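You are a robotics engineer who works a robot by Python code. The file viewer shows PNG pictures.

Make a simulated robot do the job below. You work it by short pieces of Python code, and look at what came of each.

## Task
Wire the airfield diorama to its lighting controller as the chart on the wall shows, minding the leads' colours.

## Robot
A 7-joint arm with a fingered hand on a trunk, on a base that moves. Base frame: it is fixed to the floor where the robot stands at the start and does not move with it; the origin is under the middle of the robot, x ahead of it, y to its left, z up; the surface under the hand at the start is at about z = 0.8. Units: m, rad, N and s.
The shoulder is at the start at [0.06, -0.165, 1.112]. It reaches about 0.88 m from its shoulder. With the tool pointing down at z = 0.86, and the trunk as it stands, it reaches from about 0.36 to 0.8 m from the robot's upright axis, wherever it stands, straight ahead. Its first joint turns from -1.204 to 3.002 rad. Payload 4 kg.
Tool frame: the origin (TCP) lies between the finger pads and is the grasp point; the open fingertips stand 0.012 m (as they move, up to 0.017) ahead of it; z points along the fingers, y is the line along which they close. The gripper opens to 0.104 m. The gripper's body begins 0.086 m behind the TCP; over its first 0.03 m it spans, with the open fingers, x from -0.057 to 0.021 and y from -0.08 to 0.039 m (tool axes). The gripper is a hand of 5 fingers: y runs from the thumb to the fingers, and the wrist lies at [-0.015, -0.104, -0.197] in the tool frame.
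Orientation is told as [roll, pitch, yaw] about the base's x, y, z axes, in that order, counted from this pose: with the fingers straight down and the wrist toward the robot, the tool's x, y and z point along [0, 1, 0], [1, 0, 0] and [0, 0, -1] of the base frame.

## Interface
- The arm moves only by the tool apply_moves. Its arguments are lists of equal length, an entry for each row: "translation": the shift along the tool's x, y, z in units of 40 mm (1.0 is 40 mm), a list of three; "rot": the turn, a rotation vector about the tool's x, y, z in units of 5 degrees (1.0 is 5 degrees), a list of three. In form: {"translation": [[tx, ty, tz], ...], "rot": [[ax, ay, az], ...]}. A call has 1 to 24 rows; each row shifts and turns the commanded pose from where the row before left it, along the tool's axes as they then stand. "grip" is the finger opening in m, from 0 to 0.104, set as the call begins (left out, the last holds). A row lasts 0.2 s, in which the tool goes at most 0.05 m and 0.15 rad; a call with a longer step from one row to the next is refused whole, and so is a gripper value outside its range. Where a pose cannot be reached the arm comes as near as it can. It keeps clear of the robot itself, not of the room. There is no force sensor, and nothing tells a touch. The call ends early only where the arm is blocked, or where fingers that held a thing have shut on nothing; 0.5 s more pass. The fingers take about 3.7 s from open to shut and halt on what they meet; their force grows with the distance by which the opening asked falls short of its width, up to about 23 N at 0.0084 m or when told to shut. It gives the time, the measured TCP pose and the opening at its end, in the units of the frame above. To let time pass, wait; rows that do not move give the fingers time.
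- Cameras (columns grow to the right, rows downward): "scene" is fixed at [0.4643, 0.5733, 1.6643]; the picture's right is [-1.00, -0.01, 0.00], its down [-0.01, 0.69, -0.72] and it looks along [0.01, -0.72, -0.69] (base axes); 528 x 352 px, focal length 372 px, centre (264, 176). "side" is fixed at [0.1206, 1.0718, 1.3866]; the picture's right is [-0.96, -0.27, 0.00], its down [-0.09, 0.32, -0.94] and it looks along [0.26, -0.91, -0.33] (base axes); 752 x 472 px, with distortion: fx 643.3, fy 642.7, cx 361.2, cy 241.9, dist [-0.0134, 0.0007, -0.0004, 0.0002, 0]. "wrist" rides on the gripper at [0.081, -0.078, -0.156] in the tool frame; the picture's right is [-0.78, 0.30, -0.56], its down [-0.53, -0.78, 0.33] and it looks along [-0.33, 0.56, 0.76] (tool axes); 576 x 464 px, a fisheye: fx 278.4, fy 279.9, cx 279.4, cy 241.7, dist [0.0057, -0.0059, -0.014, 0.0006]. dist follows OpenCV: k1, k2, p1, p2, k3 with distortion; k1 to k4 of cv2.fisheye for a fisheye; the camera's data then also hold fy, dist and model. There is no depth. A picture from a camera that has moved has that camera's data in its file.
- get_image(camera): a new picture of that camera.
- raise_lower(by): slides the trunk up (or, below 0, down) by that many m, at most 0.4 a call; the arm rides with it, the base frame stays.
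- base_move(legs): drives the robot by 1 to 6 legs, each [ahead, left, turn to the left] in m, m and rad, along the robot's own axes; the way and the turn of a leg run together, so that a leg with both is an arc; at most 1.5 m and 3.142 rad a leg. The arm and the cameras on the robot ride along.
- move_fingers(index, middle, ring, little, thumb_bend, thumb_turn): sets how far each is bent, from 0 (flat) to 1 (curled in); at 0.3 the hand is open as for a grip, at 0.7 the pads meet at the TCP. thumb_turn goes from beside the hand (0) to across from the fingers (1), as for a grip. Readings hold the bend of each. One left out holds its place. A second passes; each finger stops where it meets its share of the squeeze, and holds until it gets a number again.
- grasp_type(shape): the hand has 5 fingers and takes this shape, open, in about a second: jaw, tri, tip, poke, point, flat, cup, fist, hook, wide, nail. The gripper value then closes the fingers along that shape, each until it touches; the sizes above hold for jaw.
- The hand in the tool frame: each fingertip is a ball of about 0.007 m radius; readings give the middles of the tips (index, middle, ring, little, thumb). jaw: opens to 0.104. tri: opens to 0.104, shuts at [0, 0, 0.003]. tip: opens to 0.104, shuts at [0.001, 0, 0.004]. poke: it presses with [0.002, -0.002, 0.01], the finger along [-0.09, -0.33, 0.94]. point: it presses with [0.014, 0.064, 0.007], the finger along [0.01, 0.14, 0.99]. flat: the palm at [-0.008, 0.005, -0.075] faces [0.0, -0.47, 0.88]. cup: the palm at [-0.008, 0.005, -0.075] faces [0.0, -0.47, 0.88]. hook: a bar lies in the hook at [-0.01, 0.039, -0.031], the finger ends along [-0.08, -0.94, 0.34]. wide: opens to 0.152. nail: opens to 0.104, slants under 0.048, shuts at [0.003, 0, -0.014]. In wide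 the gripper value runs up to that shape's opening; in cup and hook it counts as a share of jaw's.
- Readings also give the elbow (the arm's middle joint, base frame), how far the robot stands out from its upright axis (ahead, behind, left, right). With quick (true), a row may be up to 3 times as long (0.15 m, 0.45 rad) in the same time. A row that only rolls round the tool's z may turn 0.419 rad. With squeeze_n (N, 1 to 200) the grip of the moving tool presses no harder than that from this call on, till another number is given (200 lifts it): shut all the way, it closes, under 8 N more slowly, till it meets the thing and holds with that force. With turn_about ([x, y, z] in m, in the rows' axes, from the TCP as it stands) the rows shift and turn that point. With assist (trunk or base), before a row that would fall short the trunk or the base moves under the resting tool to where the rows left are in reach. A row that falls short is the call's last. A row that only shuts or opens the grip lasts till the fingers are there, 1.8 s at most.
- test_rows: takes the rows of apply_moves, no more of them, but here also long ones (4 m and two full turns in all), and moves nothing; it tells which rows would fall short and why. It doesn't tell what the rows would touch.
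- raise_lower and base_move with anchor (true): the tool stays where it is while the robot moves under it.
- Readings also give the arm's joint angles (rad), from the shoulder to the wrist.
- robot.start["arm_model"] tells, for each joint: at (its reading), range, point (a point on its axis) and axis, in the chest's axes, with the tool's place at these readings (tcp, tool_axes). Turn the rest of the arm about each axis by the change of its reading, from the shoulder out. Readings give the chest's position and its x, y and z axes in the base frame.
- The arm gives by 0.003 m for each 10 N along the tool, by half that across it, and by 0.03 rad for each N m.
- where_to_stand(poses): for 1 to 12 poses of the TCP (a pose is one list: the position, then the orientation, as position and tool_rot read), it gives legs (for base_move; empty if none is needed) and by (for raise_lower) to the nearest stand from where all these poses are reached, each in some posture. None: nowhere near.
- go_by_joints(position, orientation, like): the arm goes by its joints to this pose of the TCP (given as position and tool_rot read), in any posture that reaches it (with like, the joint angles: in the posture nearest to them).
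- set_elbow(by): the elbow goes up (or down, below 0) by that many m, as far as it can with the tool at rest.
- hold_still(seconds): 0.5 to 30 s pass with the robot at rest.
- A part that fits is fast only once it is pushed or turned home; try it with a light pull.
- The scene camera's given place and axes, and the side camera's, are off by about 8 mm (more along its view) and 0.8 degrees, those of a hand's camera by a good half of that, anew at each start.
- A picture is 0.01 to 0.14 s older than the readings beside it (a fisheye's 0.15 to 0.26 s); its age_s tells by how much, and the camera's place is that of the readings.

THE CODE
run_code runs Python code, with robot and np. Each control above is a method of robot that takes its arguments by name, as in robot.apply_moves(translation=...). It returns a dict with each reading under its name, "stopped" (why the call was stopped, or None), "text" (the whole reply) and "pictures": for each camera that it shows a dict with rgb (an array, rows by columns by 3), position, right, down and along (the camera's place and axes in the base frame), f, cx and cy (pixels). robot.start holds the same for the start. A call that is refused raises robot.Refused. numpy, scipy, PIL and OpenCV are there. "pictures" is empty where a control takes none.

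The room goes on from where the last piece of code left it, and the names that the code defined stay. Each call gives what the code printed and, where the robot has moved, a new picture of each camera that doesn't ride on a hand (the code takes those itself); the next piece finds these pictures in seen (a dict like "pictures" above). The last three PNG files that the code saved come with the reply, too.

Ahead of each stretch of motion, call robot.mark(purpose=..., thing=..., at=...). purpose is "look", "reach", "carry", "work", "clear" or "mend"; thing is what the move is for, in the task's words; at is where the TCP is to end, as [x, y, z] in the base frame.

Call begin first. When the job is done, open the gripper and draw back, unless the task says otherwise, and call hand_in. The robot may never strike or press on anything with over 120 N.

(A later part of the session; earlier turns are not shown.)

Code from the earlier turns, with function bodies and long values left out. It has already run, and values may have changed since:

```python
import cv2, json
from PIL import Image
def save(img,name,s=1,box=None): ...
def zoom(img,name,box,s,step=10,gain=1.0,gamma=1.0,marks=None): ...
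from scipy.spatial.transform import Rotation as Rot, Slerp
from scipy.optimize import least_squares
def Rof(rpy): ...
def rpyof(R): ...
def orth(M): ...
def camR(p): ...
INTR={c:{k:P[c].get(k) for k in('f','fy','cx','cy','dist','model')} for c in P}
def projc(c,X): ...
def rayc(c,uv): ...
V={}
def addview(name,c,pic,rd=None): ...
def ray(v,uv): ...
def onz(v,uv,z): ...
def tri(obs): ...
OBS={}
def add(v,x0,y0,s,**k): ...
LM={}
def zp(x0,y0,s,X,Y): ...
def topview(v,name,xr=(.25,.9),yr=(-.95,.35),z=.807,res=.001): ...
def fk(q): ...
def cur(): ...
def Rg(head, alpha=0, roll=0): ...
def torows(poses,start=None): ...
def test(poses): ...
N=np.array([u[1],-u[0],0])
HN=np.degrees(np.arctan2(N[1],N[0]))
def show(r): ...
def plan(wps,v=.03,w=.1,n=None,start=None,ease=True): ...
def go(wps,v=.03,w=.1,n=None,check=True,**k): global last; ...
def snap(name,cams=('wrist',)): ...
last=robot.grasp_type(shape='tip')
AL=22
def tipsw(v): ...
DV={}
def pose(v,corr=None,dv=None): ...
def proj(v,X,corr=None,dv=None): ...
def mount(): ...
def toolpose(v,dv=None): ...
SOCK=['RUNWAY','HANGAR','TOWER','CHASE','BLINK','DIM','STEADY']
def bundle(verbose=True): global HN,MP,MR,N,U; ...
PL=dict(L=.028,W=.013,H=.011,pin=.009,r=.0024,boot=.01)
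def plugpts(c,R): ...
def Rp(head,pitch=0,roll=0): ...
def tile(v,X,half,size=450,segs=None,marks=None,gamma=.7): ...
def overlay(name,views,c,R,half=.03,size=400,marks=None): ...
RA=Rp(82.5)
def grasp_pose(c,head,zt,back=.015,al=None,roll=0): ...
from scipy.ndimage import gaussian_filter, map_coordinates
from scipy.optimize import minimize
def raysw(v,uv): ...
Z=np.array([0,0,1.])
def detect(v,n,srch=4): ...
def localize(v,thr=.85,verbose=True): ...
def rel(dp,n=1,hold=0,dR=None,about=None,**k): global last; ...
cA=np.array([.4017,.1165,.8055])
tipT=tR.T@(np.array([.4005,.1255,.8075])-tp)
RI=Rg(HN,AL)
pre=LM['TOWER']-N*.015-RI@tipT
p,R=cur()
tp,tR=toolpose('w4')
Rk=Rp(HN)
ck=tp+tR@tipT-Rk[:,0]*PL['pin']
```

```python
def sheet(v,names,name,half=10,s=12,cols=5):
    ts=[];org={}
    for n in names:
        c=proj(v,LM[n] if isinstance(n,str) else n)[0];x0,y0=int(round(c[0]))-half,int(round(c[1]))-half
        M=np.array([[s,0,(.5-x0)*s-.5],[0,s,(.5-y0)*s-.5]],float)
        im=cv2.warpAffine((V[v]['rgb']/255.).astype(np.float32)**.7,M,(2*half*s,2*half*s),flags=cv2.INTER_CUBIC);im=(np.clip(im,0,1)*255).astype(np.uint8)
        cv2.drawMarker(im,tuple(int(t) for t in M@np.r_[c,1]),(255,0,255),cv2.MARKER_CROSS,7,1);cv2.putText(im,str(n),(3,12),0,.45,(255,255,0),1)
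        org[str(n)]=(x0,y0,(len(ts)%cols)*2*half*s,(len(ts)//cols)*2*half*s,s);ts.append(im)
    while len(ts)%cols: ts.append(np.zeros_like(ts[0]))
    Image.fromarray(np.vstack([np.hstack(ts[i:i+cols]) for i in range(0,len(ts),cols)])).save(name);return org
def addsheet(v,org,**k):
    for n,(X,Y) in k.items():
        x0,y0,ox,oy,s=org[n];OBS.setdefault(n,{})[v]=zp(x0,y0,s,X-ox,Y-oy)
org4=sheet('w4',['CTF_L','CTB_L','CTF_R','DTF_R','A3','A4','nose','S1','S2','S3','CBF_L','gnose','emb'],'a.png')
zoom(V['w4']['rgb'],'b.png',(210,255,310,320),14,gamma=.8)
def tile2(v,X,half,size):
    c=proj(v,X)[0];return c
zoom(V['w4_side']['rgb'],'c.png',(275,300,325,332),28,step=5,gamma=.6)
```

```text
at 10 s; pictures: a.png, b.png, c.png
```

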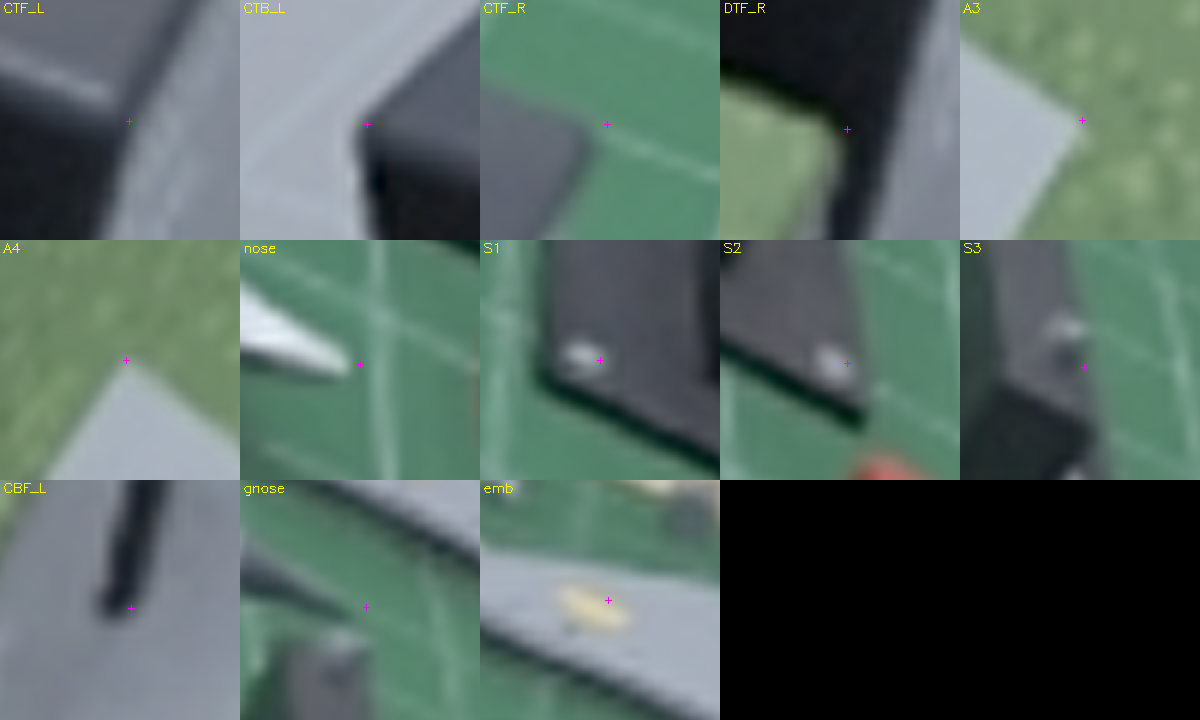

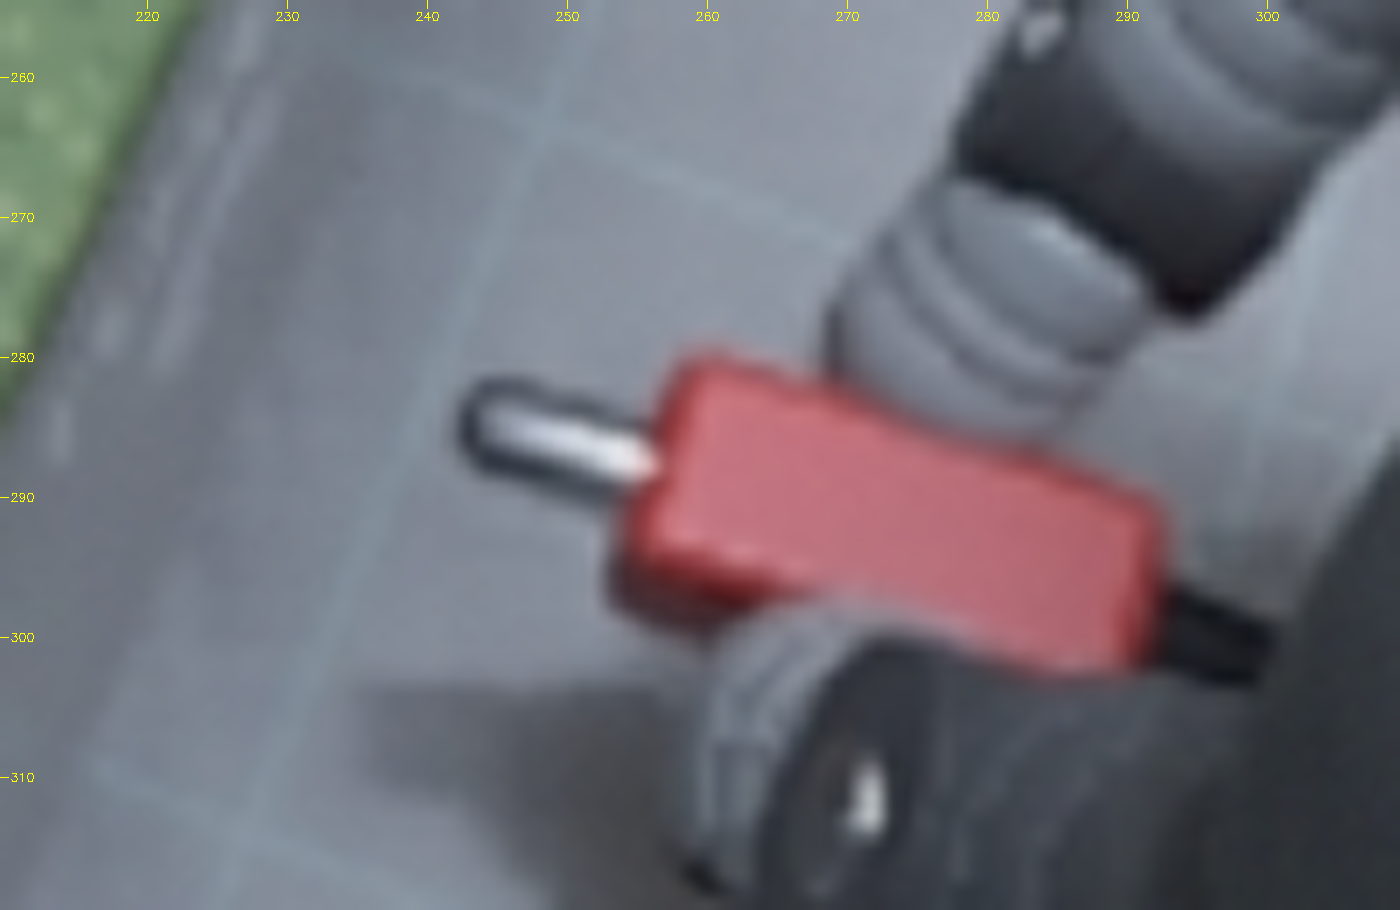

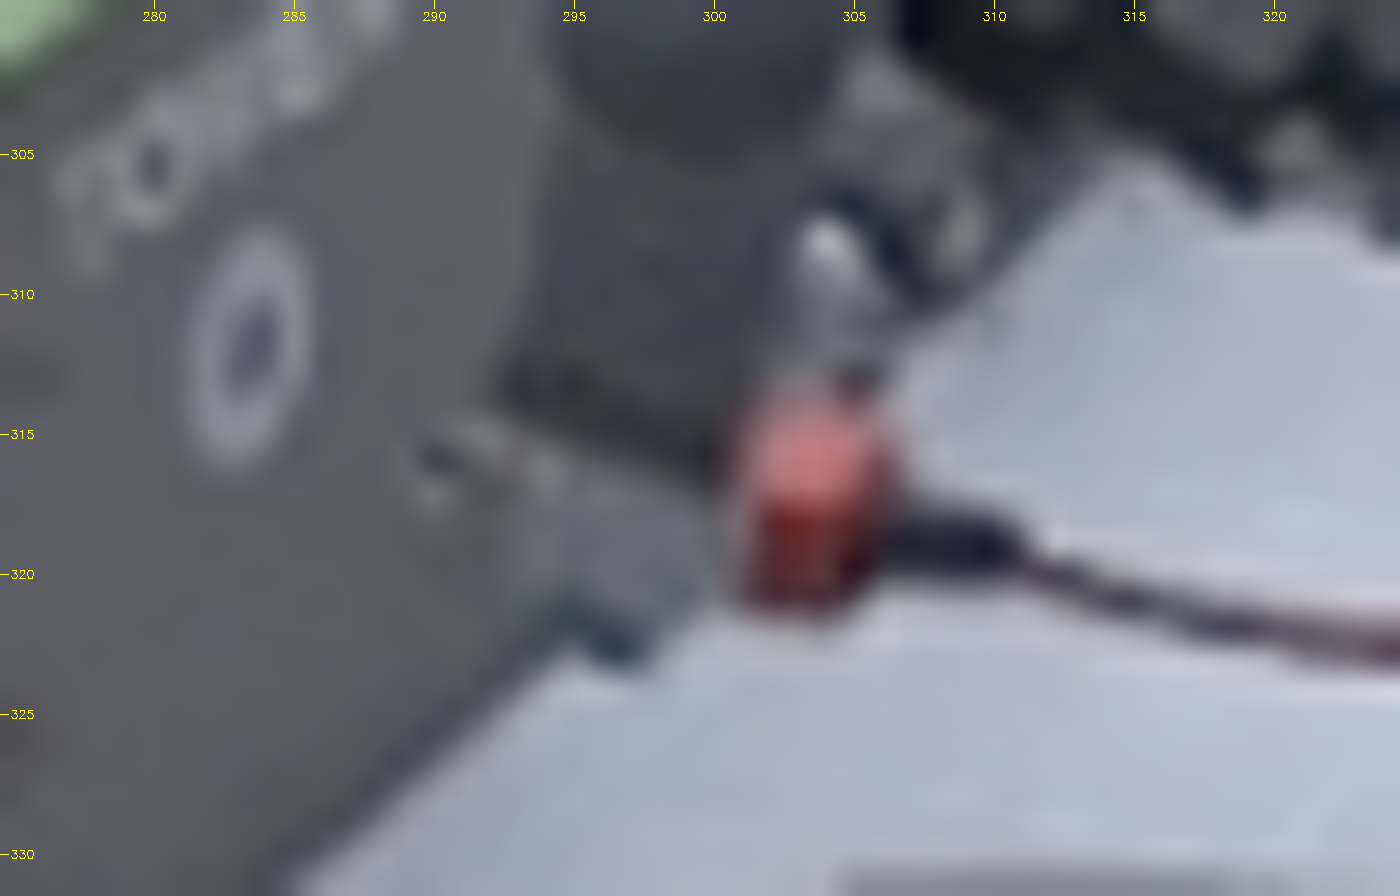

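```python
addsheet('w4',org4,A3=(1087,127),A4=(129,358),nose=(351,369),S1=(582,358),S2=(832,363),S3=(1064,331),emb=(595,607))
for n in['CTB_R','CTF_R','CTB_L','CTF_L','DTF_R','CBF_L','DBF_R','DBF_L','DTF_L']: OBS.pop(n,None)
bundle(False)
def nuz(d): return (np.array([N,U,Z])@d*1e3).round(2)
def fitplug(obs,c0,h0,pw=.03):
    # obs: (view, distance along axis from body front (None: anywhere on the axis), uv, sigma)
    def f(x):
        d=Rp(x[3]*1e3,x[4]*1e3)[:,0];r=[]
        for v,s,uv,sg in obs:
            if isinstance(s,tuple):
                a,b=proj(v,np.array([x[:3]+d*(s[0]-.003),x[:3]+d*(s[0]+.003)]));t=(b-a)/np.linalg.norm(b-a);e=uv-a;r.append([(t[0]*e[1]-t[1]*e[0])/sg])
            else: r.append((proj(v,x[:3]+d*s)[0]-uv)/sg)
        r.append([x[4]*1e3*pw]);return np.concatenate(r)
    s=least_squares(f,np.r_[c0,h0*1e-3,0],x_scale=.001);x=s.x;print('res',s.fun.round(1),'sd',np.sqrt(np.diag(np.linalg.inv(s.jac.T@s.jac)))*1e3)
    return x[:3],x[3]*1e3,x[4]*1e3
ob=[('w4',.009,zp(210,255,14,462,416),.4),('w4',(.001,),zp(210,255,14,630,462),.3),('w4',(-.033,),zp(210,255,14,1260,650),.4),
    ('w4_side',.009,zp(275,300,28,405,462),.4),('w4_side',(-.034,),zp(275,300,28,1000,552),.25)]
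c,h,pt=fitplug(ob,ck,HN);Rk=Rp(h,pt);tip=c+Rk[:,0]*PL['pin'];print(h-HN,pt,nuz(tip-LM['TOWER']))
overlay('a.png',['w4','w4_side','w4_scene'],c,Rk,half=.035,size=500,marks=[LM['TOWER']])
tp,tR=toolpose('w4');print(tp,tR.T@(tip-tp),nuz(tip-tp),nuz(tp+tR@V['w4']['tips'][0]-c),nuz(tp+tR@V['w4']['tips'][4]-c))
```

```text
RUNWAY [0.5955 0.1817 0.8435] {'side': 0.2, 'w0': 0.2, 'w1': 0.1, 'w2': 0.1, 'w3': 0.1}
HANGAR [0.585  0.1023 0.8435] {'side': 0.0, 'w0': 0.1, 'w1': 0.1, 'w2': 0.0, 'w3': 0.1}
TOWER [0.5747 0.0227 0.8435] {'side': 0.1, 'w0': 0.1, 'w1': 0.0, 'w2': 0.1, 'w3': 0.0}
CHASE [ 0.5628 -0.0678  0.8435] {'side': 0.1, 'w0': 0.1, 'w1': 0.0, 'w2': 0.0, 'w3': 0.1}
BLINK [ 0.5575 -0.1076  0.8435] {'side': 0.1, 'w0': 0.1, 'w1': 0.0, 'w2': 0.1, 'w3': 0.1}
DIM [ 0.5523 -0.1474  0.8435] {'side': 0.2, 'w0': 0.0, 'w1': 0.1, 'w2': 0.1, 'w3': 0.0}
STEADY [ 0.5473 -0.1878  0.8435] {'side': 0.1, 'w1': 0.0, 'w2': 0.0, 'w3': 0.2}
{'scene': array([ 0.0035,  0.0053, -0.0091,  0.0081,  0.0208, -0.0102]), 'side': array([-0.0011, -0.0013,  0.0016, -0.0012,  0.0023,  0.0069]), 'wrist': array([ 0.002 ,  0.0023,  0.0009, -0.0036, -0.0082,  0.0054])}
{'w0': array([-0.0506, -0.4613, -0.202 , -1.2719,  1.3181,  1.271 ]), 'w1': array([-0.3589, -0.3635, -0.651 , -0.9207,  0.8532, -1.0235]), 'w2': array([-0.0474, -1.1727,  0.3014,  0.0677, -0.7566, -0.8053]), 'w3': array([ 0.0599,  1.5013, -0.3345,  1.6373,  1.011 ,  1.5988]), 'w4': array([-0.0504,  0.0217,  0.482 , -1.95  , -0.8933, -1.5325])}
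-7.447856290559919 [0.5669 0.5668 0.5669 0.5669 0.5668 0.5667 0.567 ] [ 0.2574  0.1773  0.097   0.0057 -0.0344 -0.0745 -0.1152]
tips [('w0', 0, array([-0.4,  0.7])), ('w0', 1, array([-1.3, -1.4])), ('w0', 2, array([-1.1,  0.9])), ('w0', 4, array([ 0.3, -1.3])), ('w1', 0, array([0.4, 0.3])), ('w1', 4, array([-0.8, -0.6])), ('w1_side', 0, array([ 0.8, -0.3])), ('w1_side', 4, array([ 0. , -0.3])), ('w1_scene', 0, array([-0. ,  0.2])), ('w1_scene', 4, array([-0.3,  0.2]))]
res [-0.2 -0.5  0.6 -0.2  0.9 -0.3 -0.   0. ] sd [0.2666 0.3974 0.8338 0.9641 1.682 ]
5.575627656032696 1.1750991634967995 [-14.32   2.32  -4.84]
[0.5365 0.0267 0.8457] [ 0.0197 -0.0034  0.0155] [24.    3.37 -7.11] [-13.24  -9.98   3.79] [-14.32  11.52   3.96]
at 10 s; pictures: a.png
```

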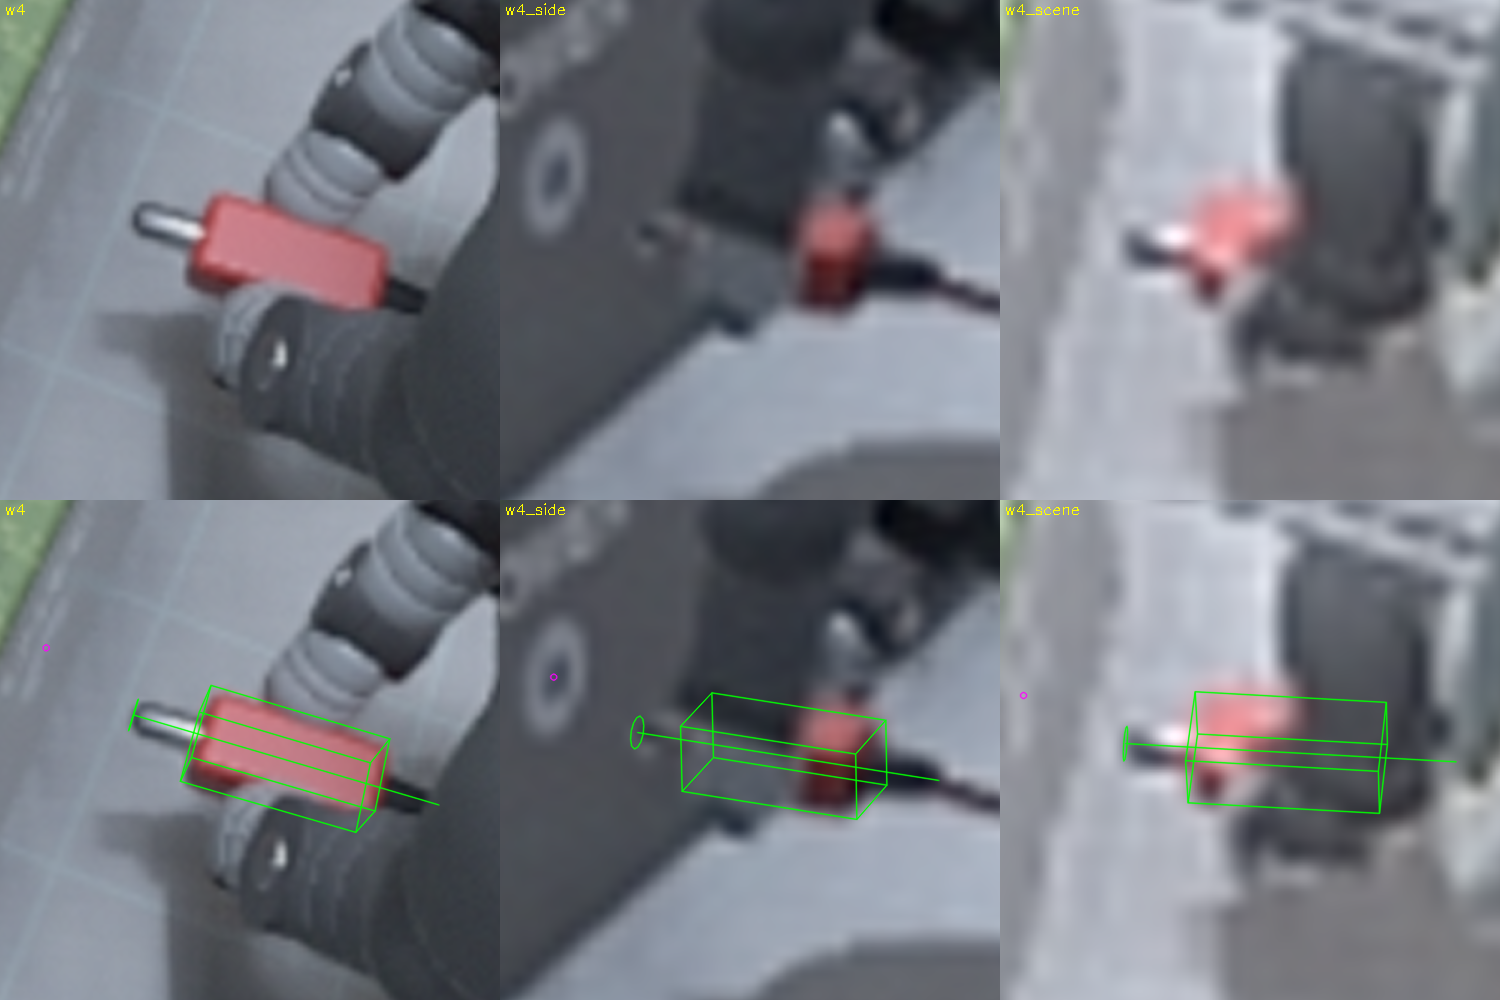

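```python
def reltest(dp,dR=None,about=None):
    p,R=cur();Q=np.eye(3) if dR is None else Rot.from_rotvec(np.array(dR)).as_matrix();a=p if about is None else np.array(about)
    test([(a+Q@(p-a)+np.array(dp),Q@R)])
dR=Z*np.radians(HN-h)
reltest(LM['TOWER']+N*.012-tip,dR,tip)
T,W=torows([(cur()[0],cur()[1])])
d=LM['TOWER']-N*.004-tip
tipT=tR.T@(tip-tp);RkT=tR.T@Rk
p,R=cur();Q=Rot.from_rotvec(dR).as_matrix();T,W=torows([(tip+Q@(p-tip)+d,Q@R)])
if robot.test_rows(translation=T,rot=W)['text'].startswith('every'):
    rel(d,n=3,dR=dR,about=tip)
    snap('w5',('wrist','scene','side'));localize('w5')
    tp,tR=toolpose('w5');tip=tp+tR@tipT;Rk=tR@RkT;print(nuz(tip-LM['TOWER']),nuz(Rk[:,0]))
    overlay('a.png',['w5','w5_side','w5_scene'],tip-Rk[:,0]*.009,Rk,half=.03,size=500,marks=[LM['TOWER']])
```

```text
every row is in reach
fingertips at the last pose, as now bent (base frame): [[0.562, 0.014, 0.849], [0.532, 0.031, 0.903], [0.516, 0.038, 0.903], [0.504, 0.041, 0.903], [0.566, 0.036, 0.849]]
t 11.7 pos [0.546, 0.025, 0.851] rot [0.381, 0.004, -1.797] grip 0.0096 stopped None
 q [1.571, 0.028, -1.815, 1.408, -1.843, 1.995, 0.131] elbow [0.399, -0.1564, 1.107] chest [0.0037, -0.002, 1.1095]
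 bend [0.69, 1.0, 1.0, 1.0, 0.65, 1.0] tips [[0.001, 0.0092, 0.0037], [-0.0095, -0.0017, -0.0589], [-0.0251, -0.0052, -0.0653], [-0.0376, -0.006, -0.0693], [0.0004, -0.014, 0.0033]]
 moved mm [ 9.3 -1.4  5.6] in N,U,Z [ 9.403  -0.1827  5.6   ] deg [ 0.0462 -0.0666 -5.5006]
w5 [('d3', np.float64(0.98)), ('d4', np.float64(0.99)), ('d5', np.float64(1.0)), ('d6', np.float64(1.0)), ('d7', np.float64(1.0)), ('d8', np.float64(1.0))] 
 dv [ 1.5444 -0.3967 -0.2967  0.3558  0.5843 -0.4905] res px [-0.1  0.1  0.  -0.4  0.1 -0.  -0.1  0.  -0.   0.1  0.   0.1] 
 tool [0.5458 0.0247 0.8504] read [0.546 0.025 0.851]
[-4.69 -0.72 -0.17] [999.76   0.72  21.96]
at 12 s; pictures: scene, side, a.png
```

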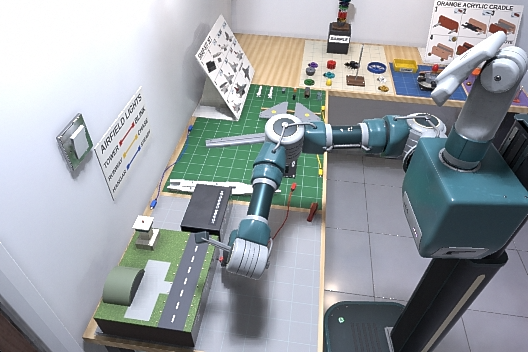

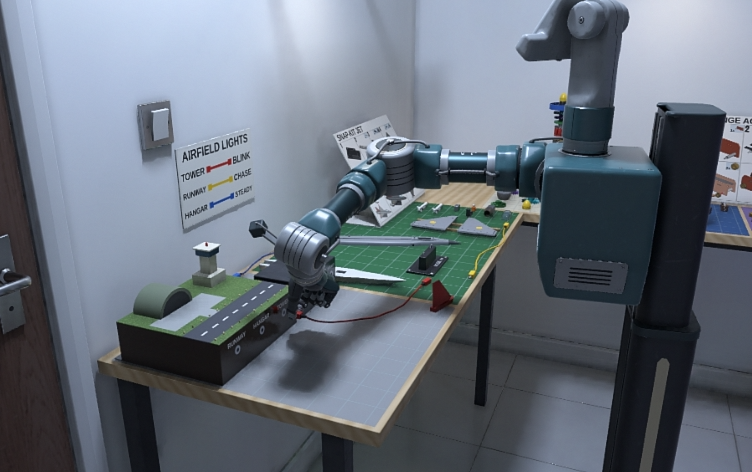

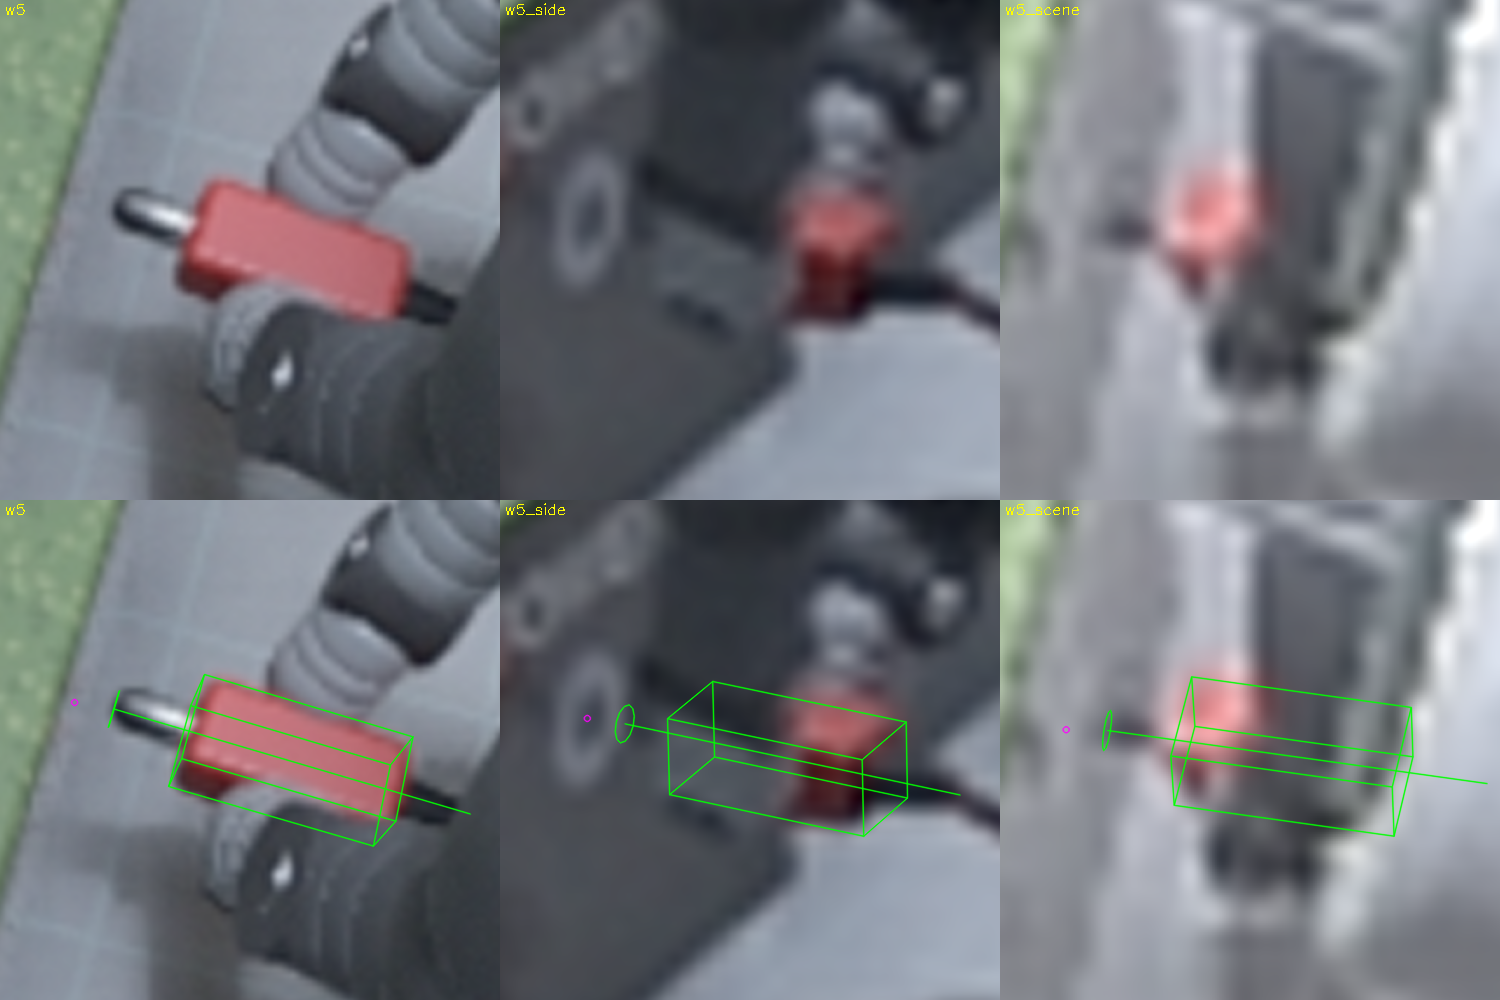

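```python
robot.mark(purpose='work',thing='red plug into TOWER',at=(cur()[0]+N*.014).tolist())
def steps(ds,**k):
    global last
    p,R=cur();T=[(R.T@np.array(d)/.04).tolist() for d in ds]
    last=robot.apply_moves(translation=T,rot=[[0,0,0]]*len(T),**k);show(last);p2,R2=cur();print(' moved NUZ',nuz(p2-p),'deg',np.degrees(Rot.from_matrix(R2@R.T).as_rotvec()))
def look(v,sock,half=.03):
    global tp,tR,tip,Rk
    snap(v,('wrist','scene','side'));localize(v)
    tp,tR=toolpose(v);tip=tp+tR@tipT;Rk=tR@RkT;print('tip if rigid',nuz(tip-LM[sock]),'axis',nuz(Rk[:,0]))
    overlay('a.png',[v,v+'_side',v+'_scene'],tip-Rk[:,0]*.009,Rk,half=half,size=500,marks=[LM[sock]])
steps([N*.003+U*.0006,N*.002,N*.002,N*.002])
look('w6','TOWER')
```

```text
t 13.0 pos [0.5542, 0.025, 0.8519] rot [0.38, 0.004, -1.797] grip 0.0095 stopped None
 q [1.588, 0.014, -1.843, 1.37, -1.827, 1.965, 0.106] elbow [0.4019, -0.1516, 1.115] chest [0.0026, -0.0008, 1.1128]
 bend [0.68, 1.0, 1.0, 1.0, 0.65, 1.0] tips [[0.001, 0.0092, 0.0037], [-0.0095, -0.0017, -0.0589], [-0.0251, -0.0052, -0.0653], [-0.0376, -0.006, -0.0693], [0.0, -0.0129, 0.0015]]
 moved NUZ [8.13 1.06 0.9 ] deg [0.0129 0.0558 0.0002]
w6 [('d4', np.float64(0.99)), ('d5', np.float64(1.0)), ('d6', np.float64(0.99)), ('d7', np.float64(0.99)), ('d8', np.float64(1.0))] 
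 dv [ 0.6043 -0.2181  0.1363  0.0666 -0.0899 -0.5757] res px [-0.1 -0.1  0.1  0.  -0.   0.   0.   0.  -0.   0.1] 
 tool [0.5537 0.0254 0.851 ] read [0.5542 0.025  0.8519]
tip if rigid [3.09 0.97 0.39] axis [999.78   2.25  20.74]
at 13 s; pictures: scene, side, a.png
```

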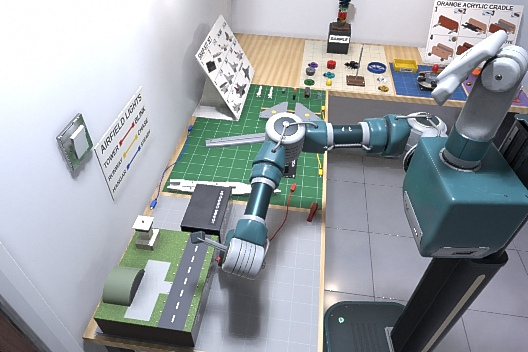

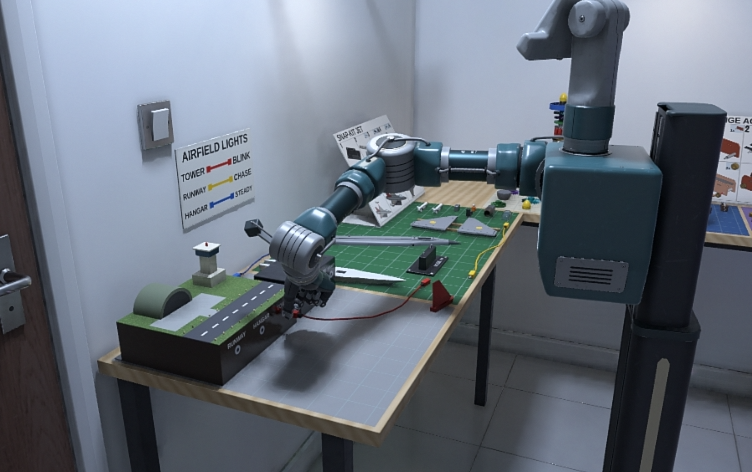

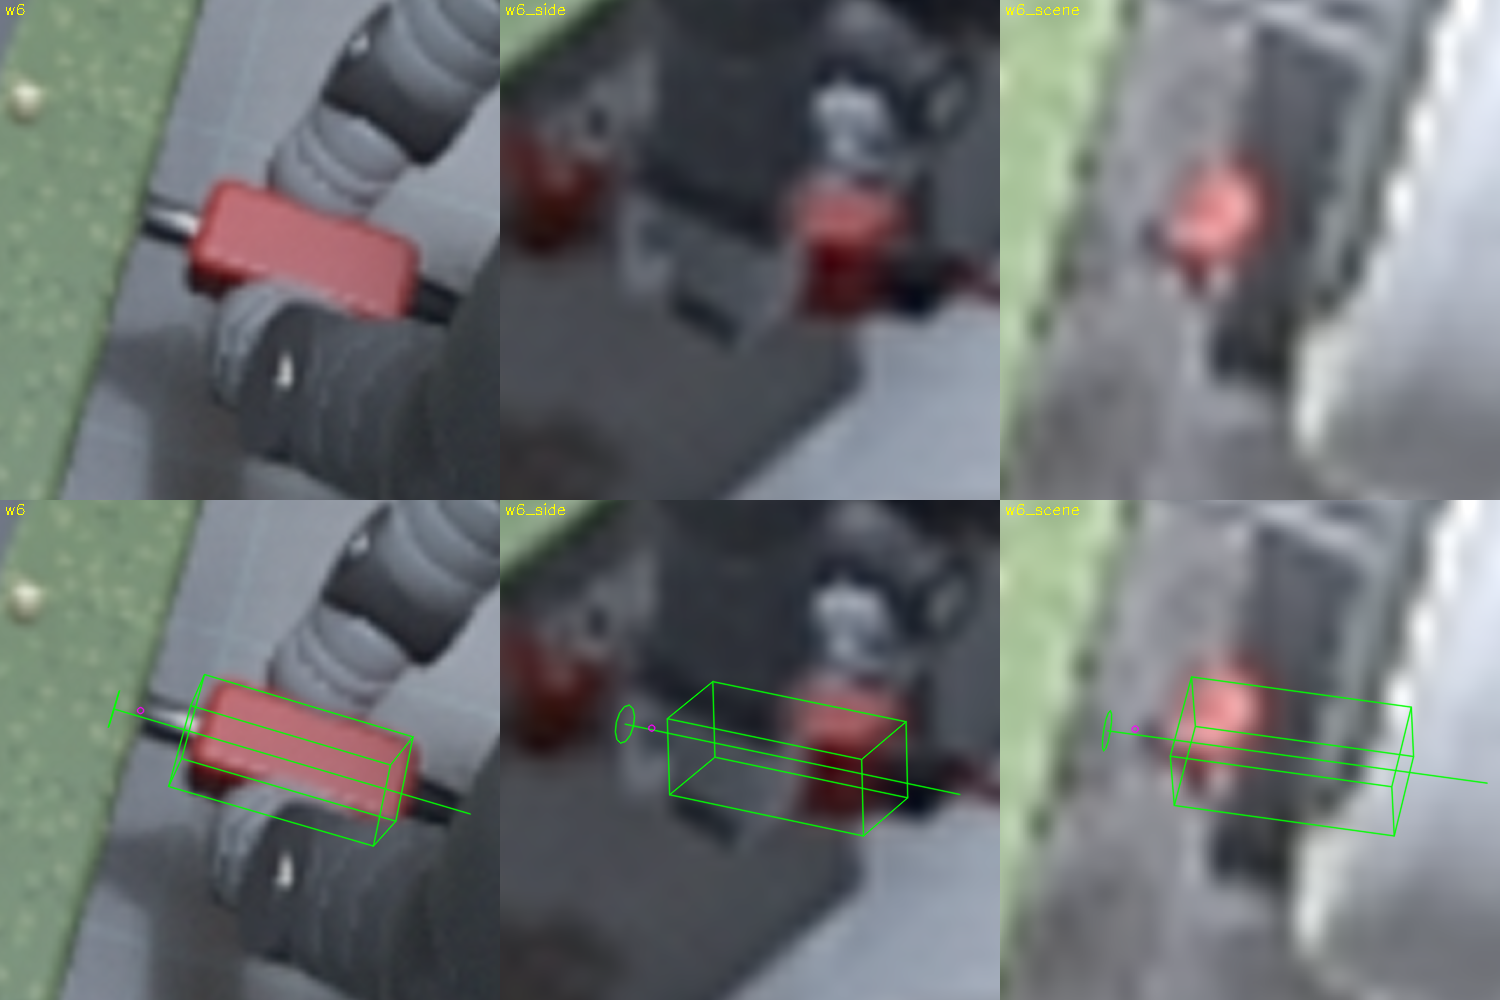

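```python
def strip(views,box,s,name,gamma=.75,vert=False):
    ims=[]
    for v in views:
        zoom(V[v]['rgb'],'/tmp/t.bmp',box,s,gamma=gamma,step=10);ims.append(np.array(Image.open('/tmp/t.bmp')))
    Image.fromarray((np.vstack if vert else np.hstack)(ims)).save(name)
strip(['w5','w6'],(230,270,310,310),16,'a.png',vert=True)
strip(['w5_side','w6_side'],(270,302,320,327),24,'b.png',gamma=.6,vert=True)
```

```text
at 13 s; pictures: a.png, b.png
```

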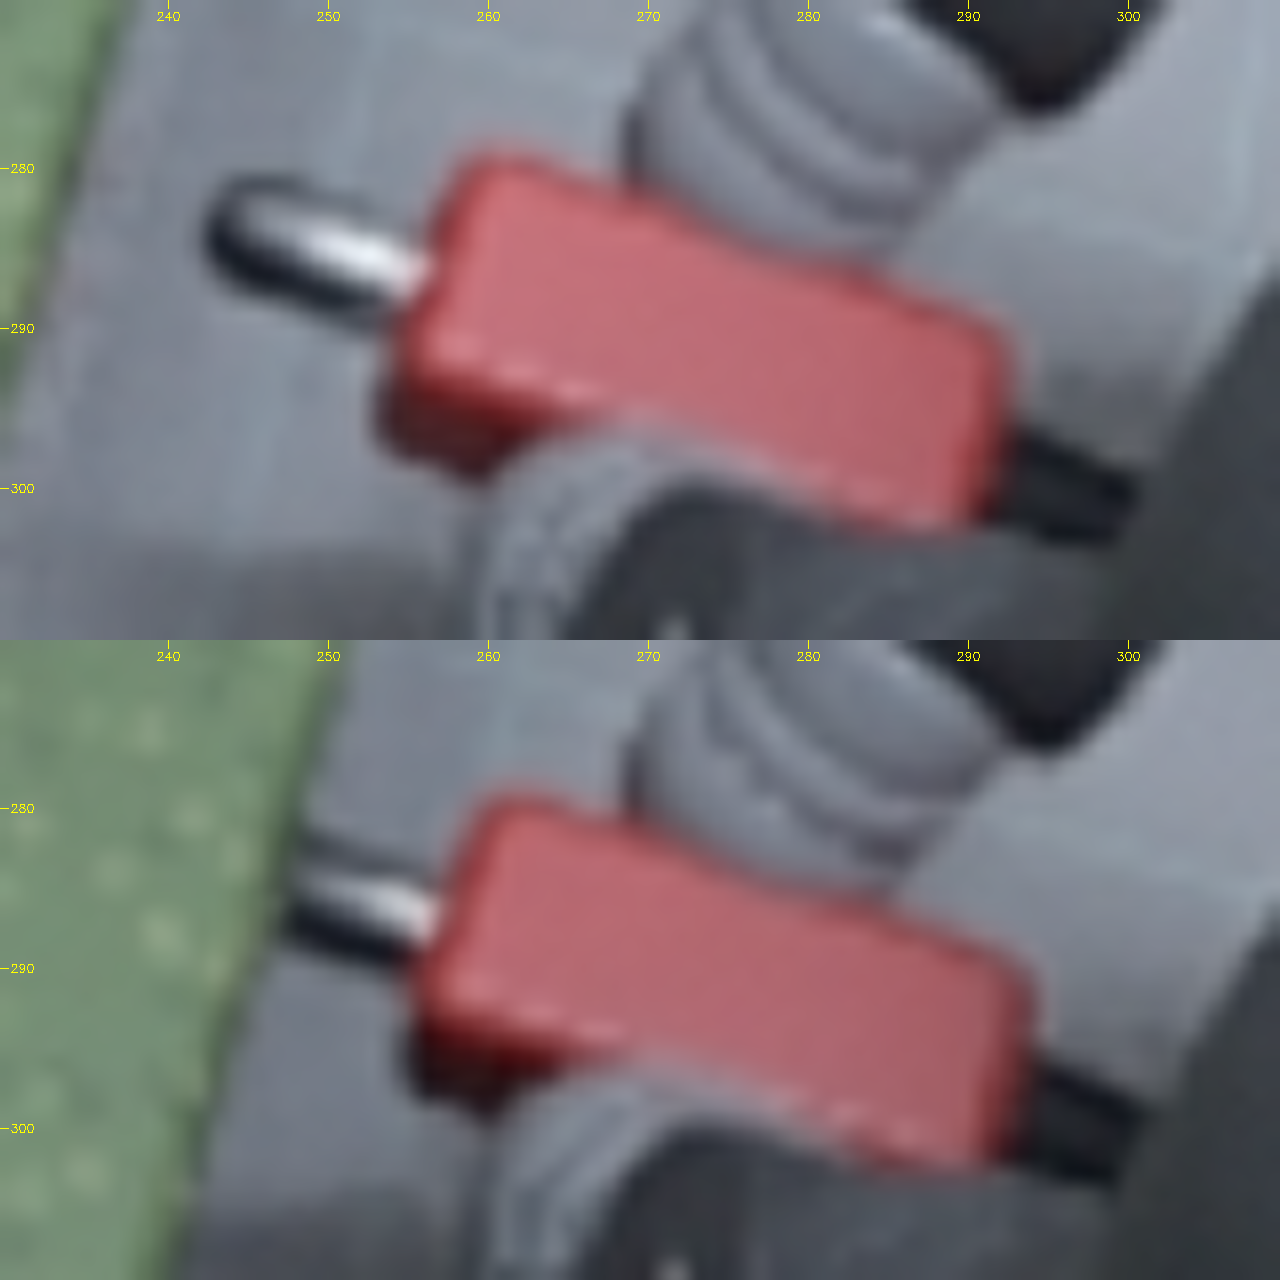

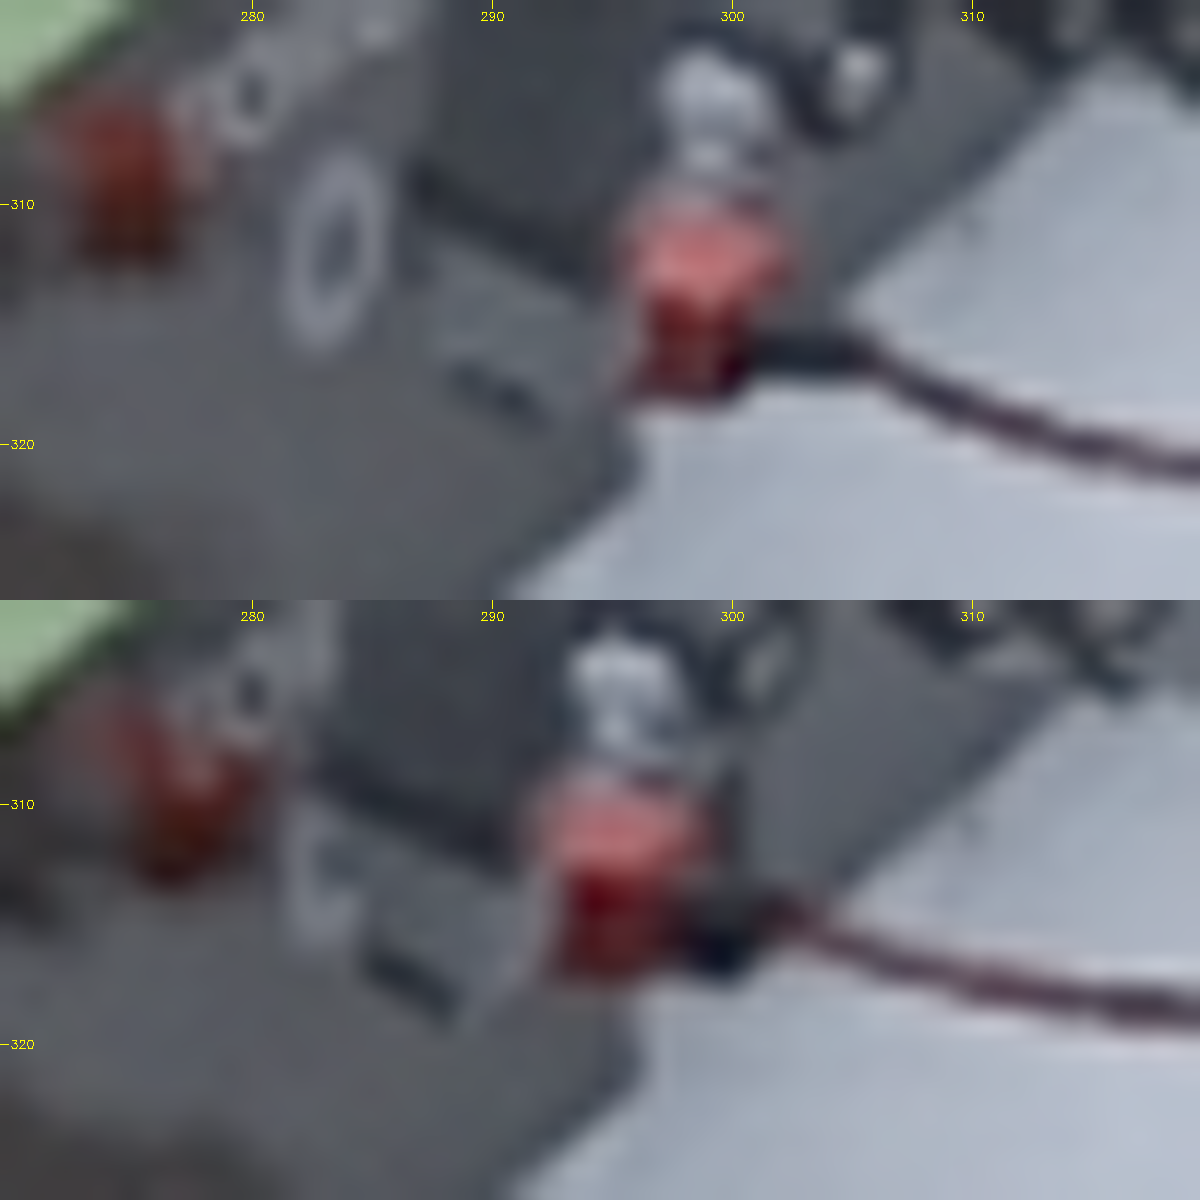

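```python
steps([N*.001-U*.0005-Z*.0007,N*.0015,N*.0015])
look('w7','TOWER')
strip(['w6','w7'],(230,270,310,310),16,'b.png',vert=True)
```

```text
t 14.1 pos [0.5553, 0.0239, 0.8512] rot [0.378, 0.004, -1.797] grip 0.009 stopped None
 q [1.677, -0.017, -1.969, 1.358, -1.703, 1.862, 0.115] elbow [0.3954, -0.139, 1.1393] chest [0.0027, -0.0012, 1.1124]
 bend [0.69, 1.0, 1.0, 1.0, 0.65, 1.0] tips [[0.001, 0.0092, 0.0037], [-0.0095, -0.0017, -0.0589], [-0.0251, -0.0052, -0.0653], [-0.0376, -0.006, -0.0693], [-0.0013, -0.0117, 0.0021]]
 moved NUZ [ 1.23 -0.95 -0.7 ] deg [0.0257 0.1117 0.0005]
w7 [('d4', np.float64(0.99)), ('d5', np.float64(1.0)), ('d6', np.float64(1.0)), ('d7', np.float64(1.0)), ('d8', np.float64(1.0))] 
 dv [ 0.4898 -0.1236 -0.637   0.8723 -0.2031 -0.7157] res px [-0.1 -0.2  0.   0.1 -0.   0.   0.   0.  -0.   0.1] 
 tool [0.5561 0.0243 0.8512] read [0.5553 0.0239 0.8512]
tip if rigid [5.62 0.2  0.52] axis [999.83   1.9   18.41]
at 14 s; pictures: scene, side, a.png, b.png
```

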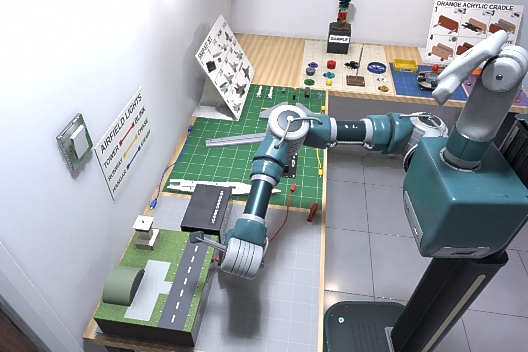

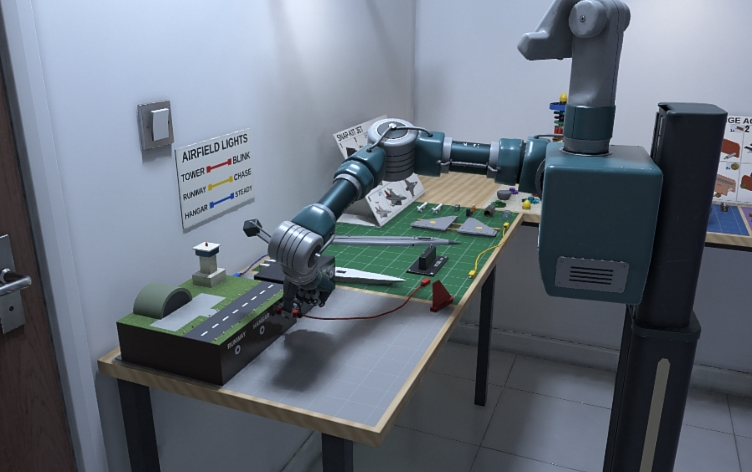

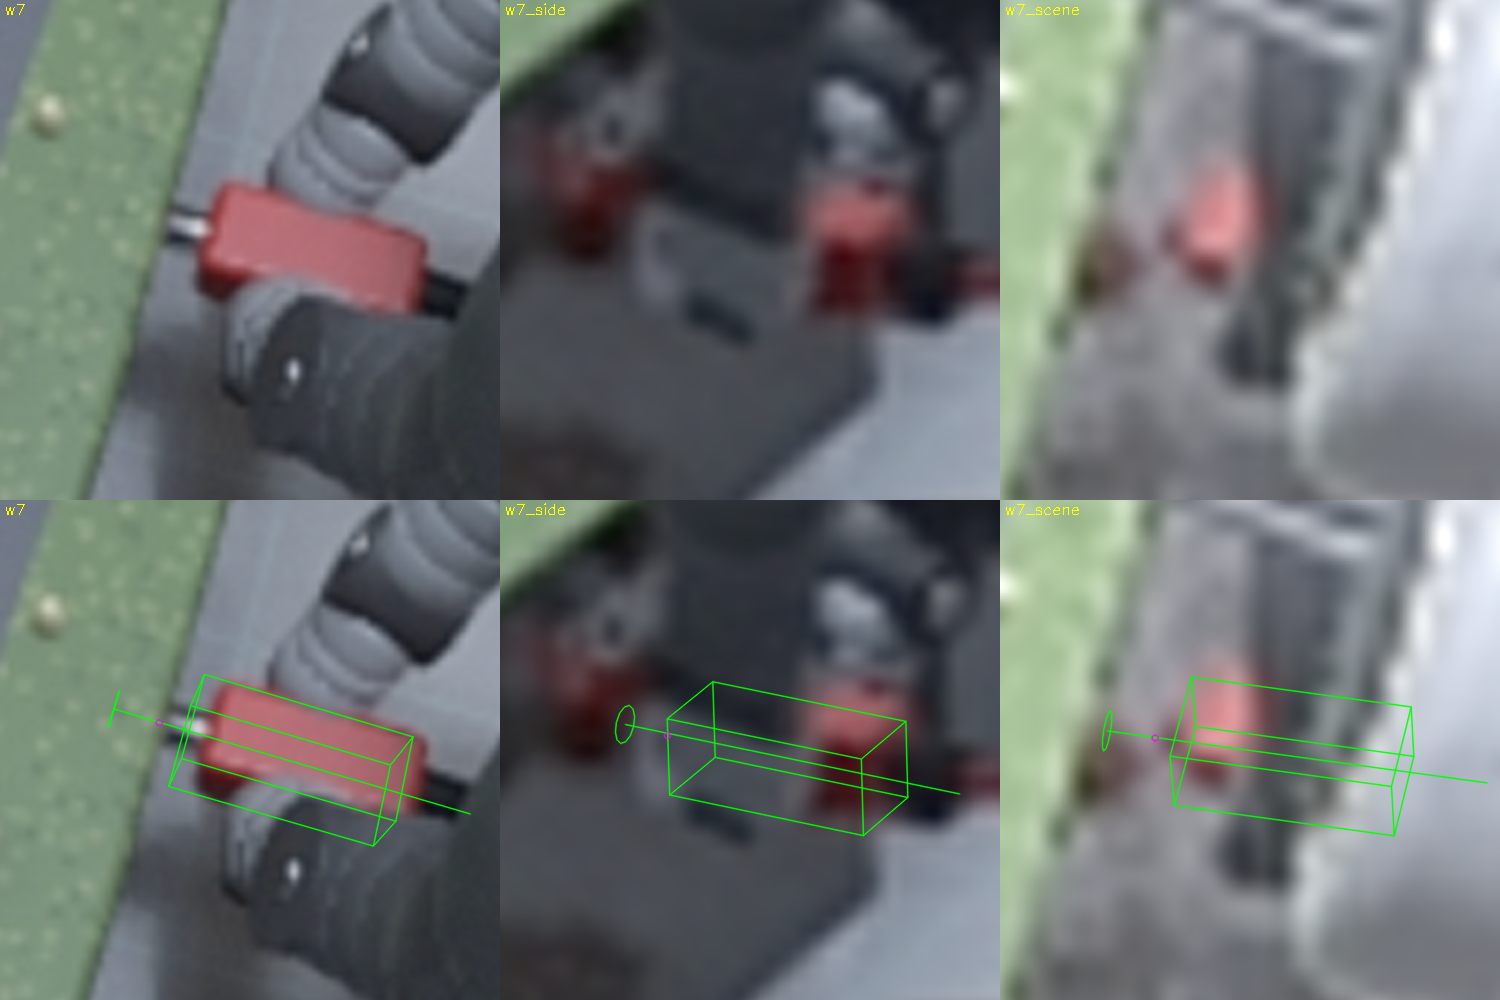

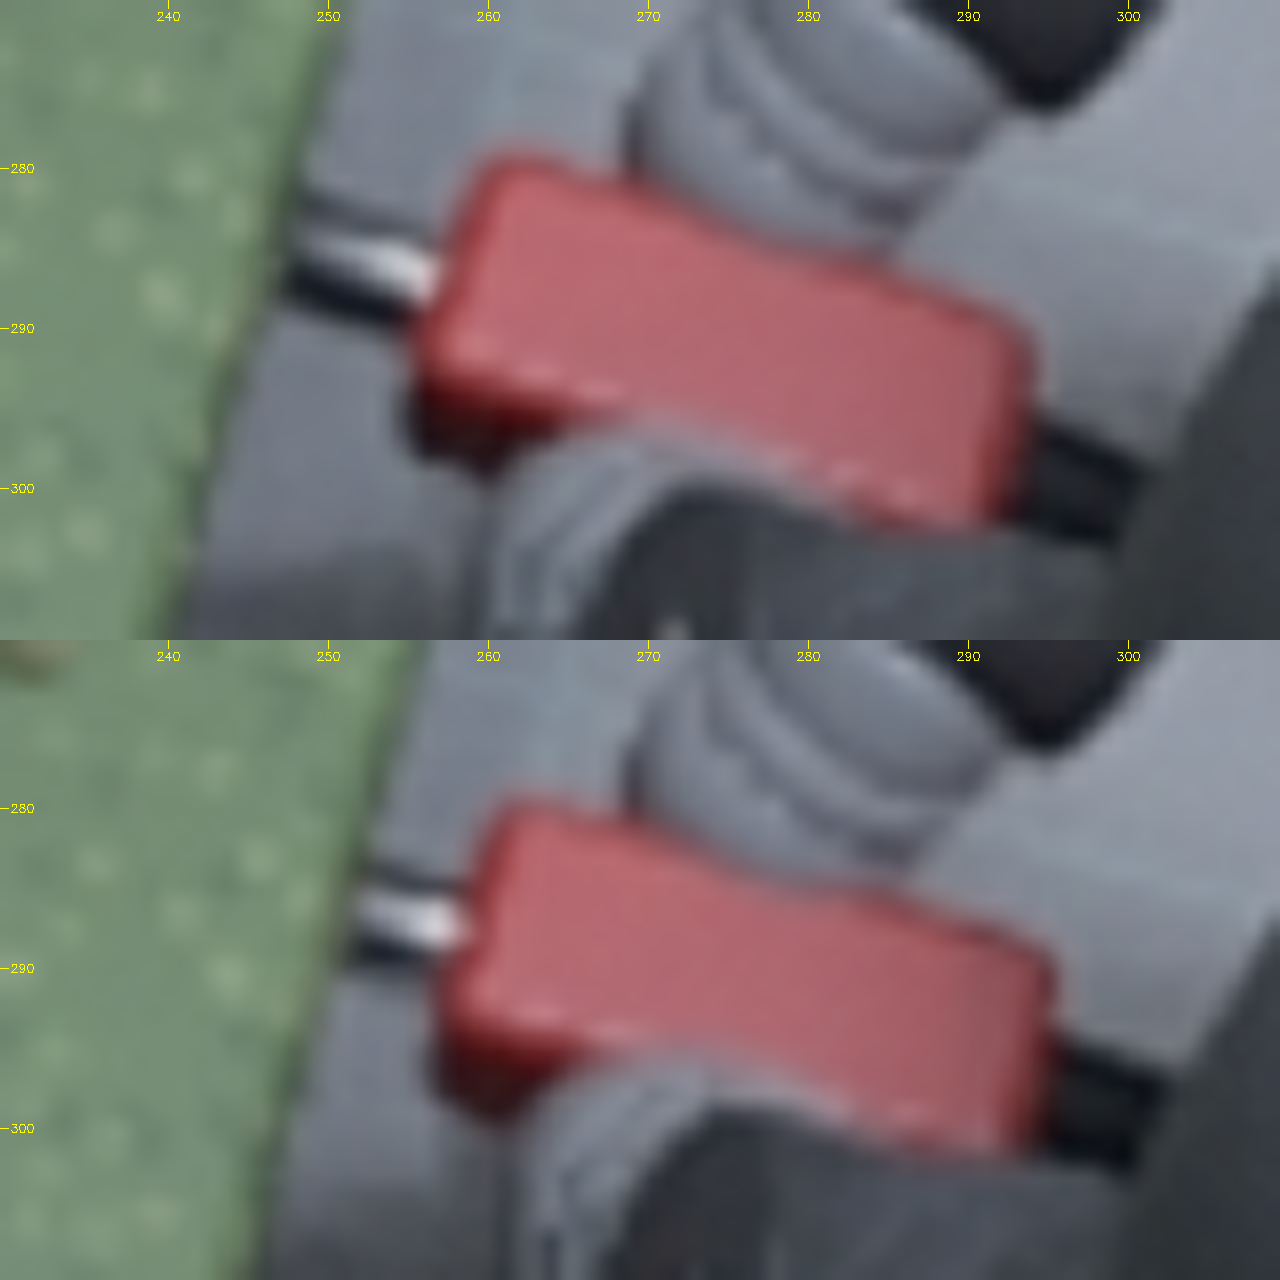

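```python
def axisview(v,sock,name,half=.028,size=750,depth=0.):
    X=LM[sock];segs=[(X,X-N*.06)];mk=[X-N*s for s in(0,.01,.02,.03,.04)]
    Image.fromarray(np.vstack([np.hstack([tile(w,X-N*.02,half,size,gamma=.6)[size//4:size*3//4+40] for w in(v,v+'_side')]),np.hstack([tile(w,X-N*.02,half,size,segs+plugpts(X-N*depth,Rp(HN))[:12],mk,gamma=.6)[size//4:size*3//4+40] for w in(v,v+'_side')])])).save(name)
axisview('w7','TOWER','a.png',depth=.0056)
axisview('w5','TOWER','b.png',depth=.0137,half=.035)
```

```text
at 14 s; pictures: a.png, b.png
```

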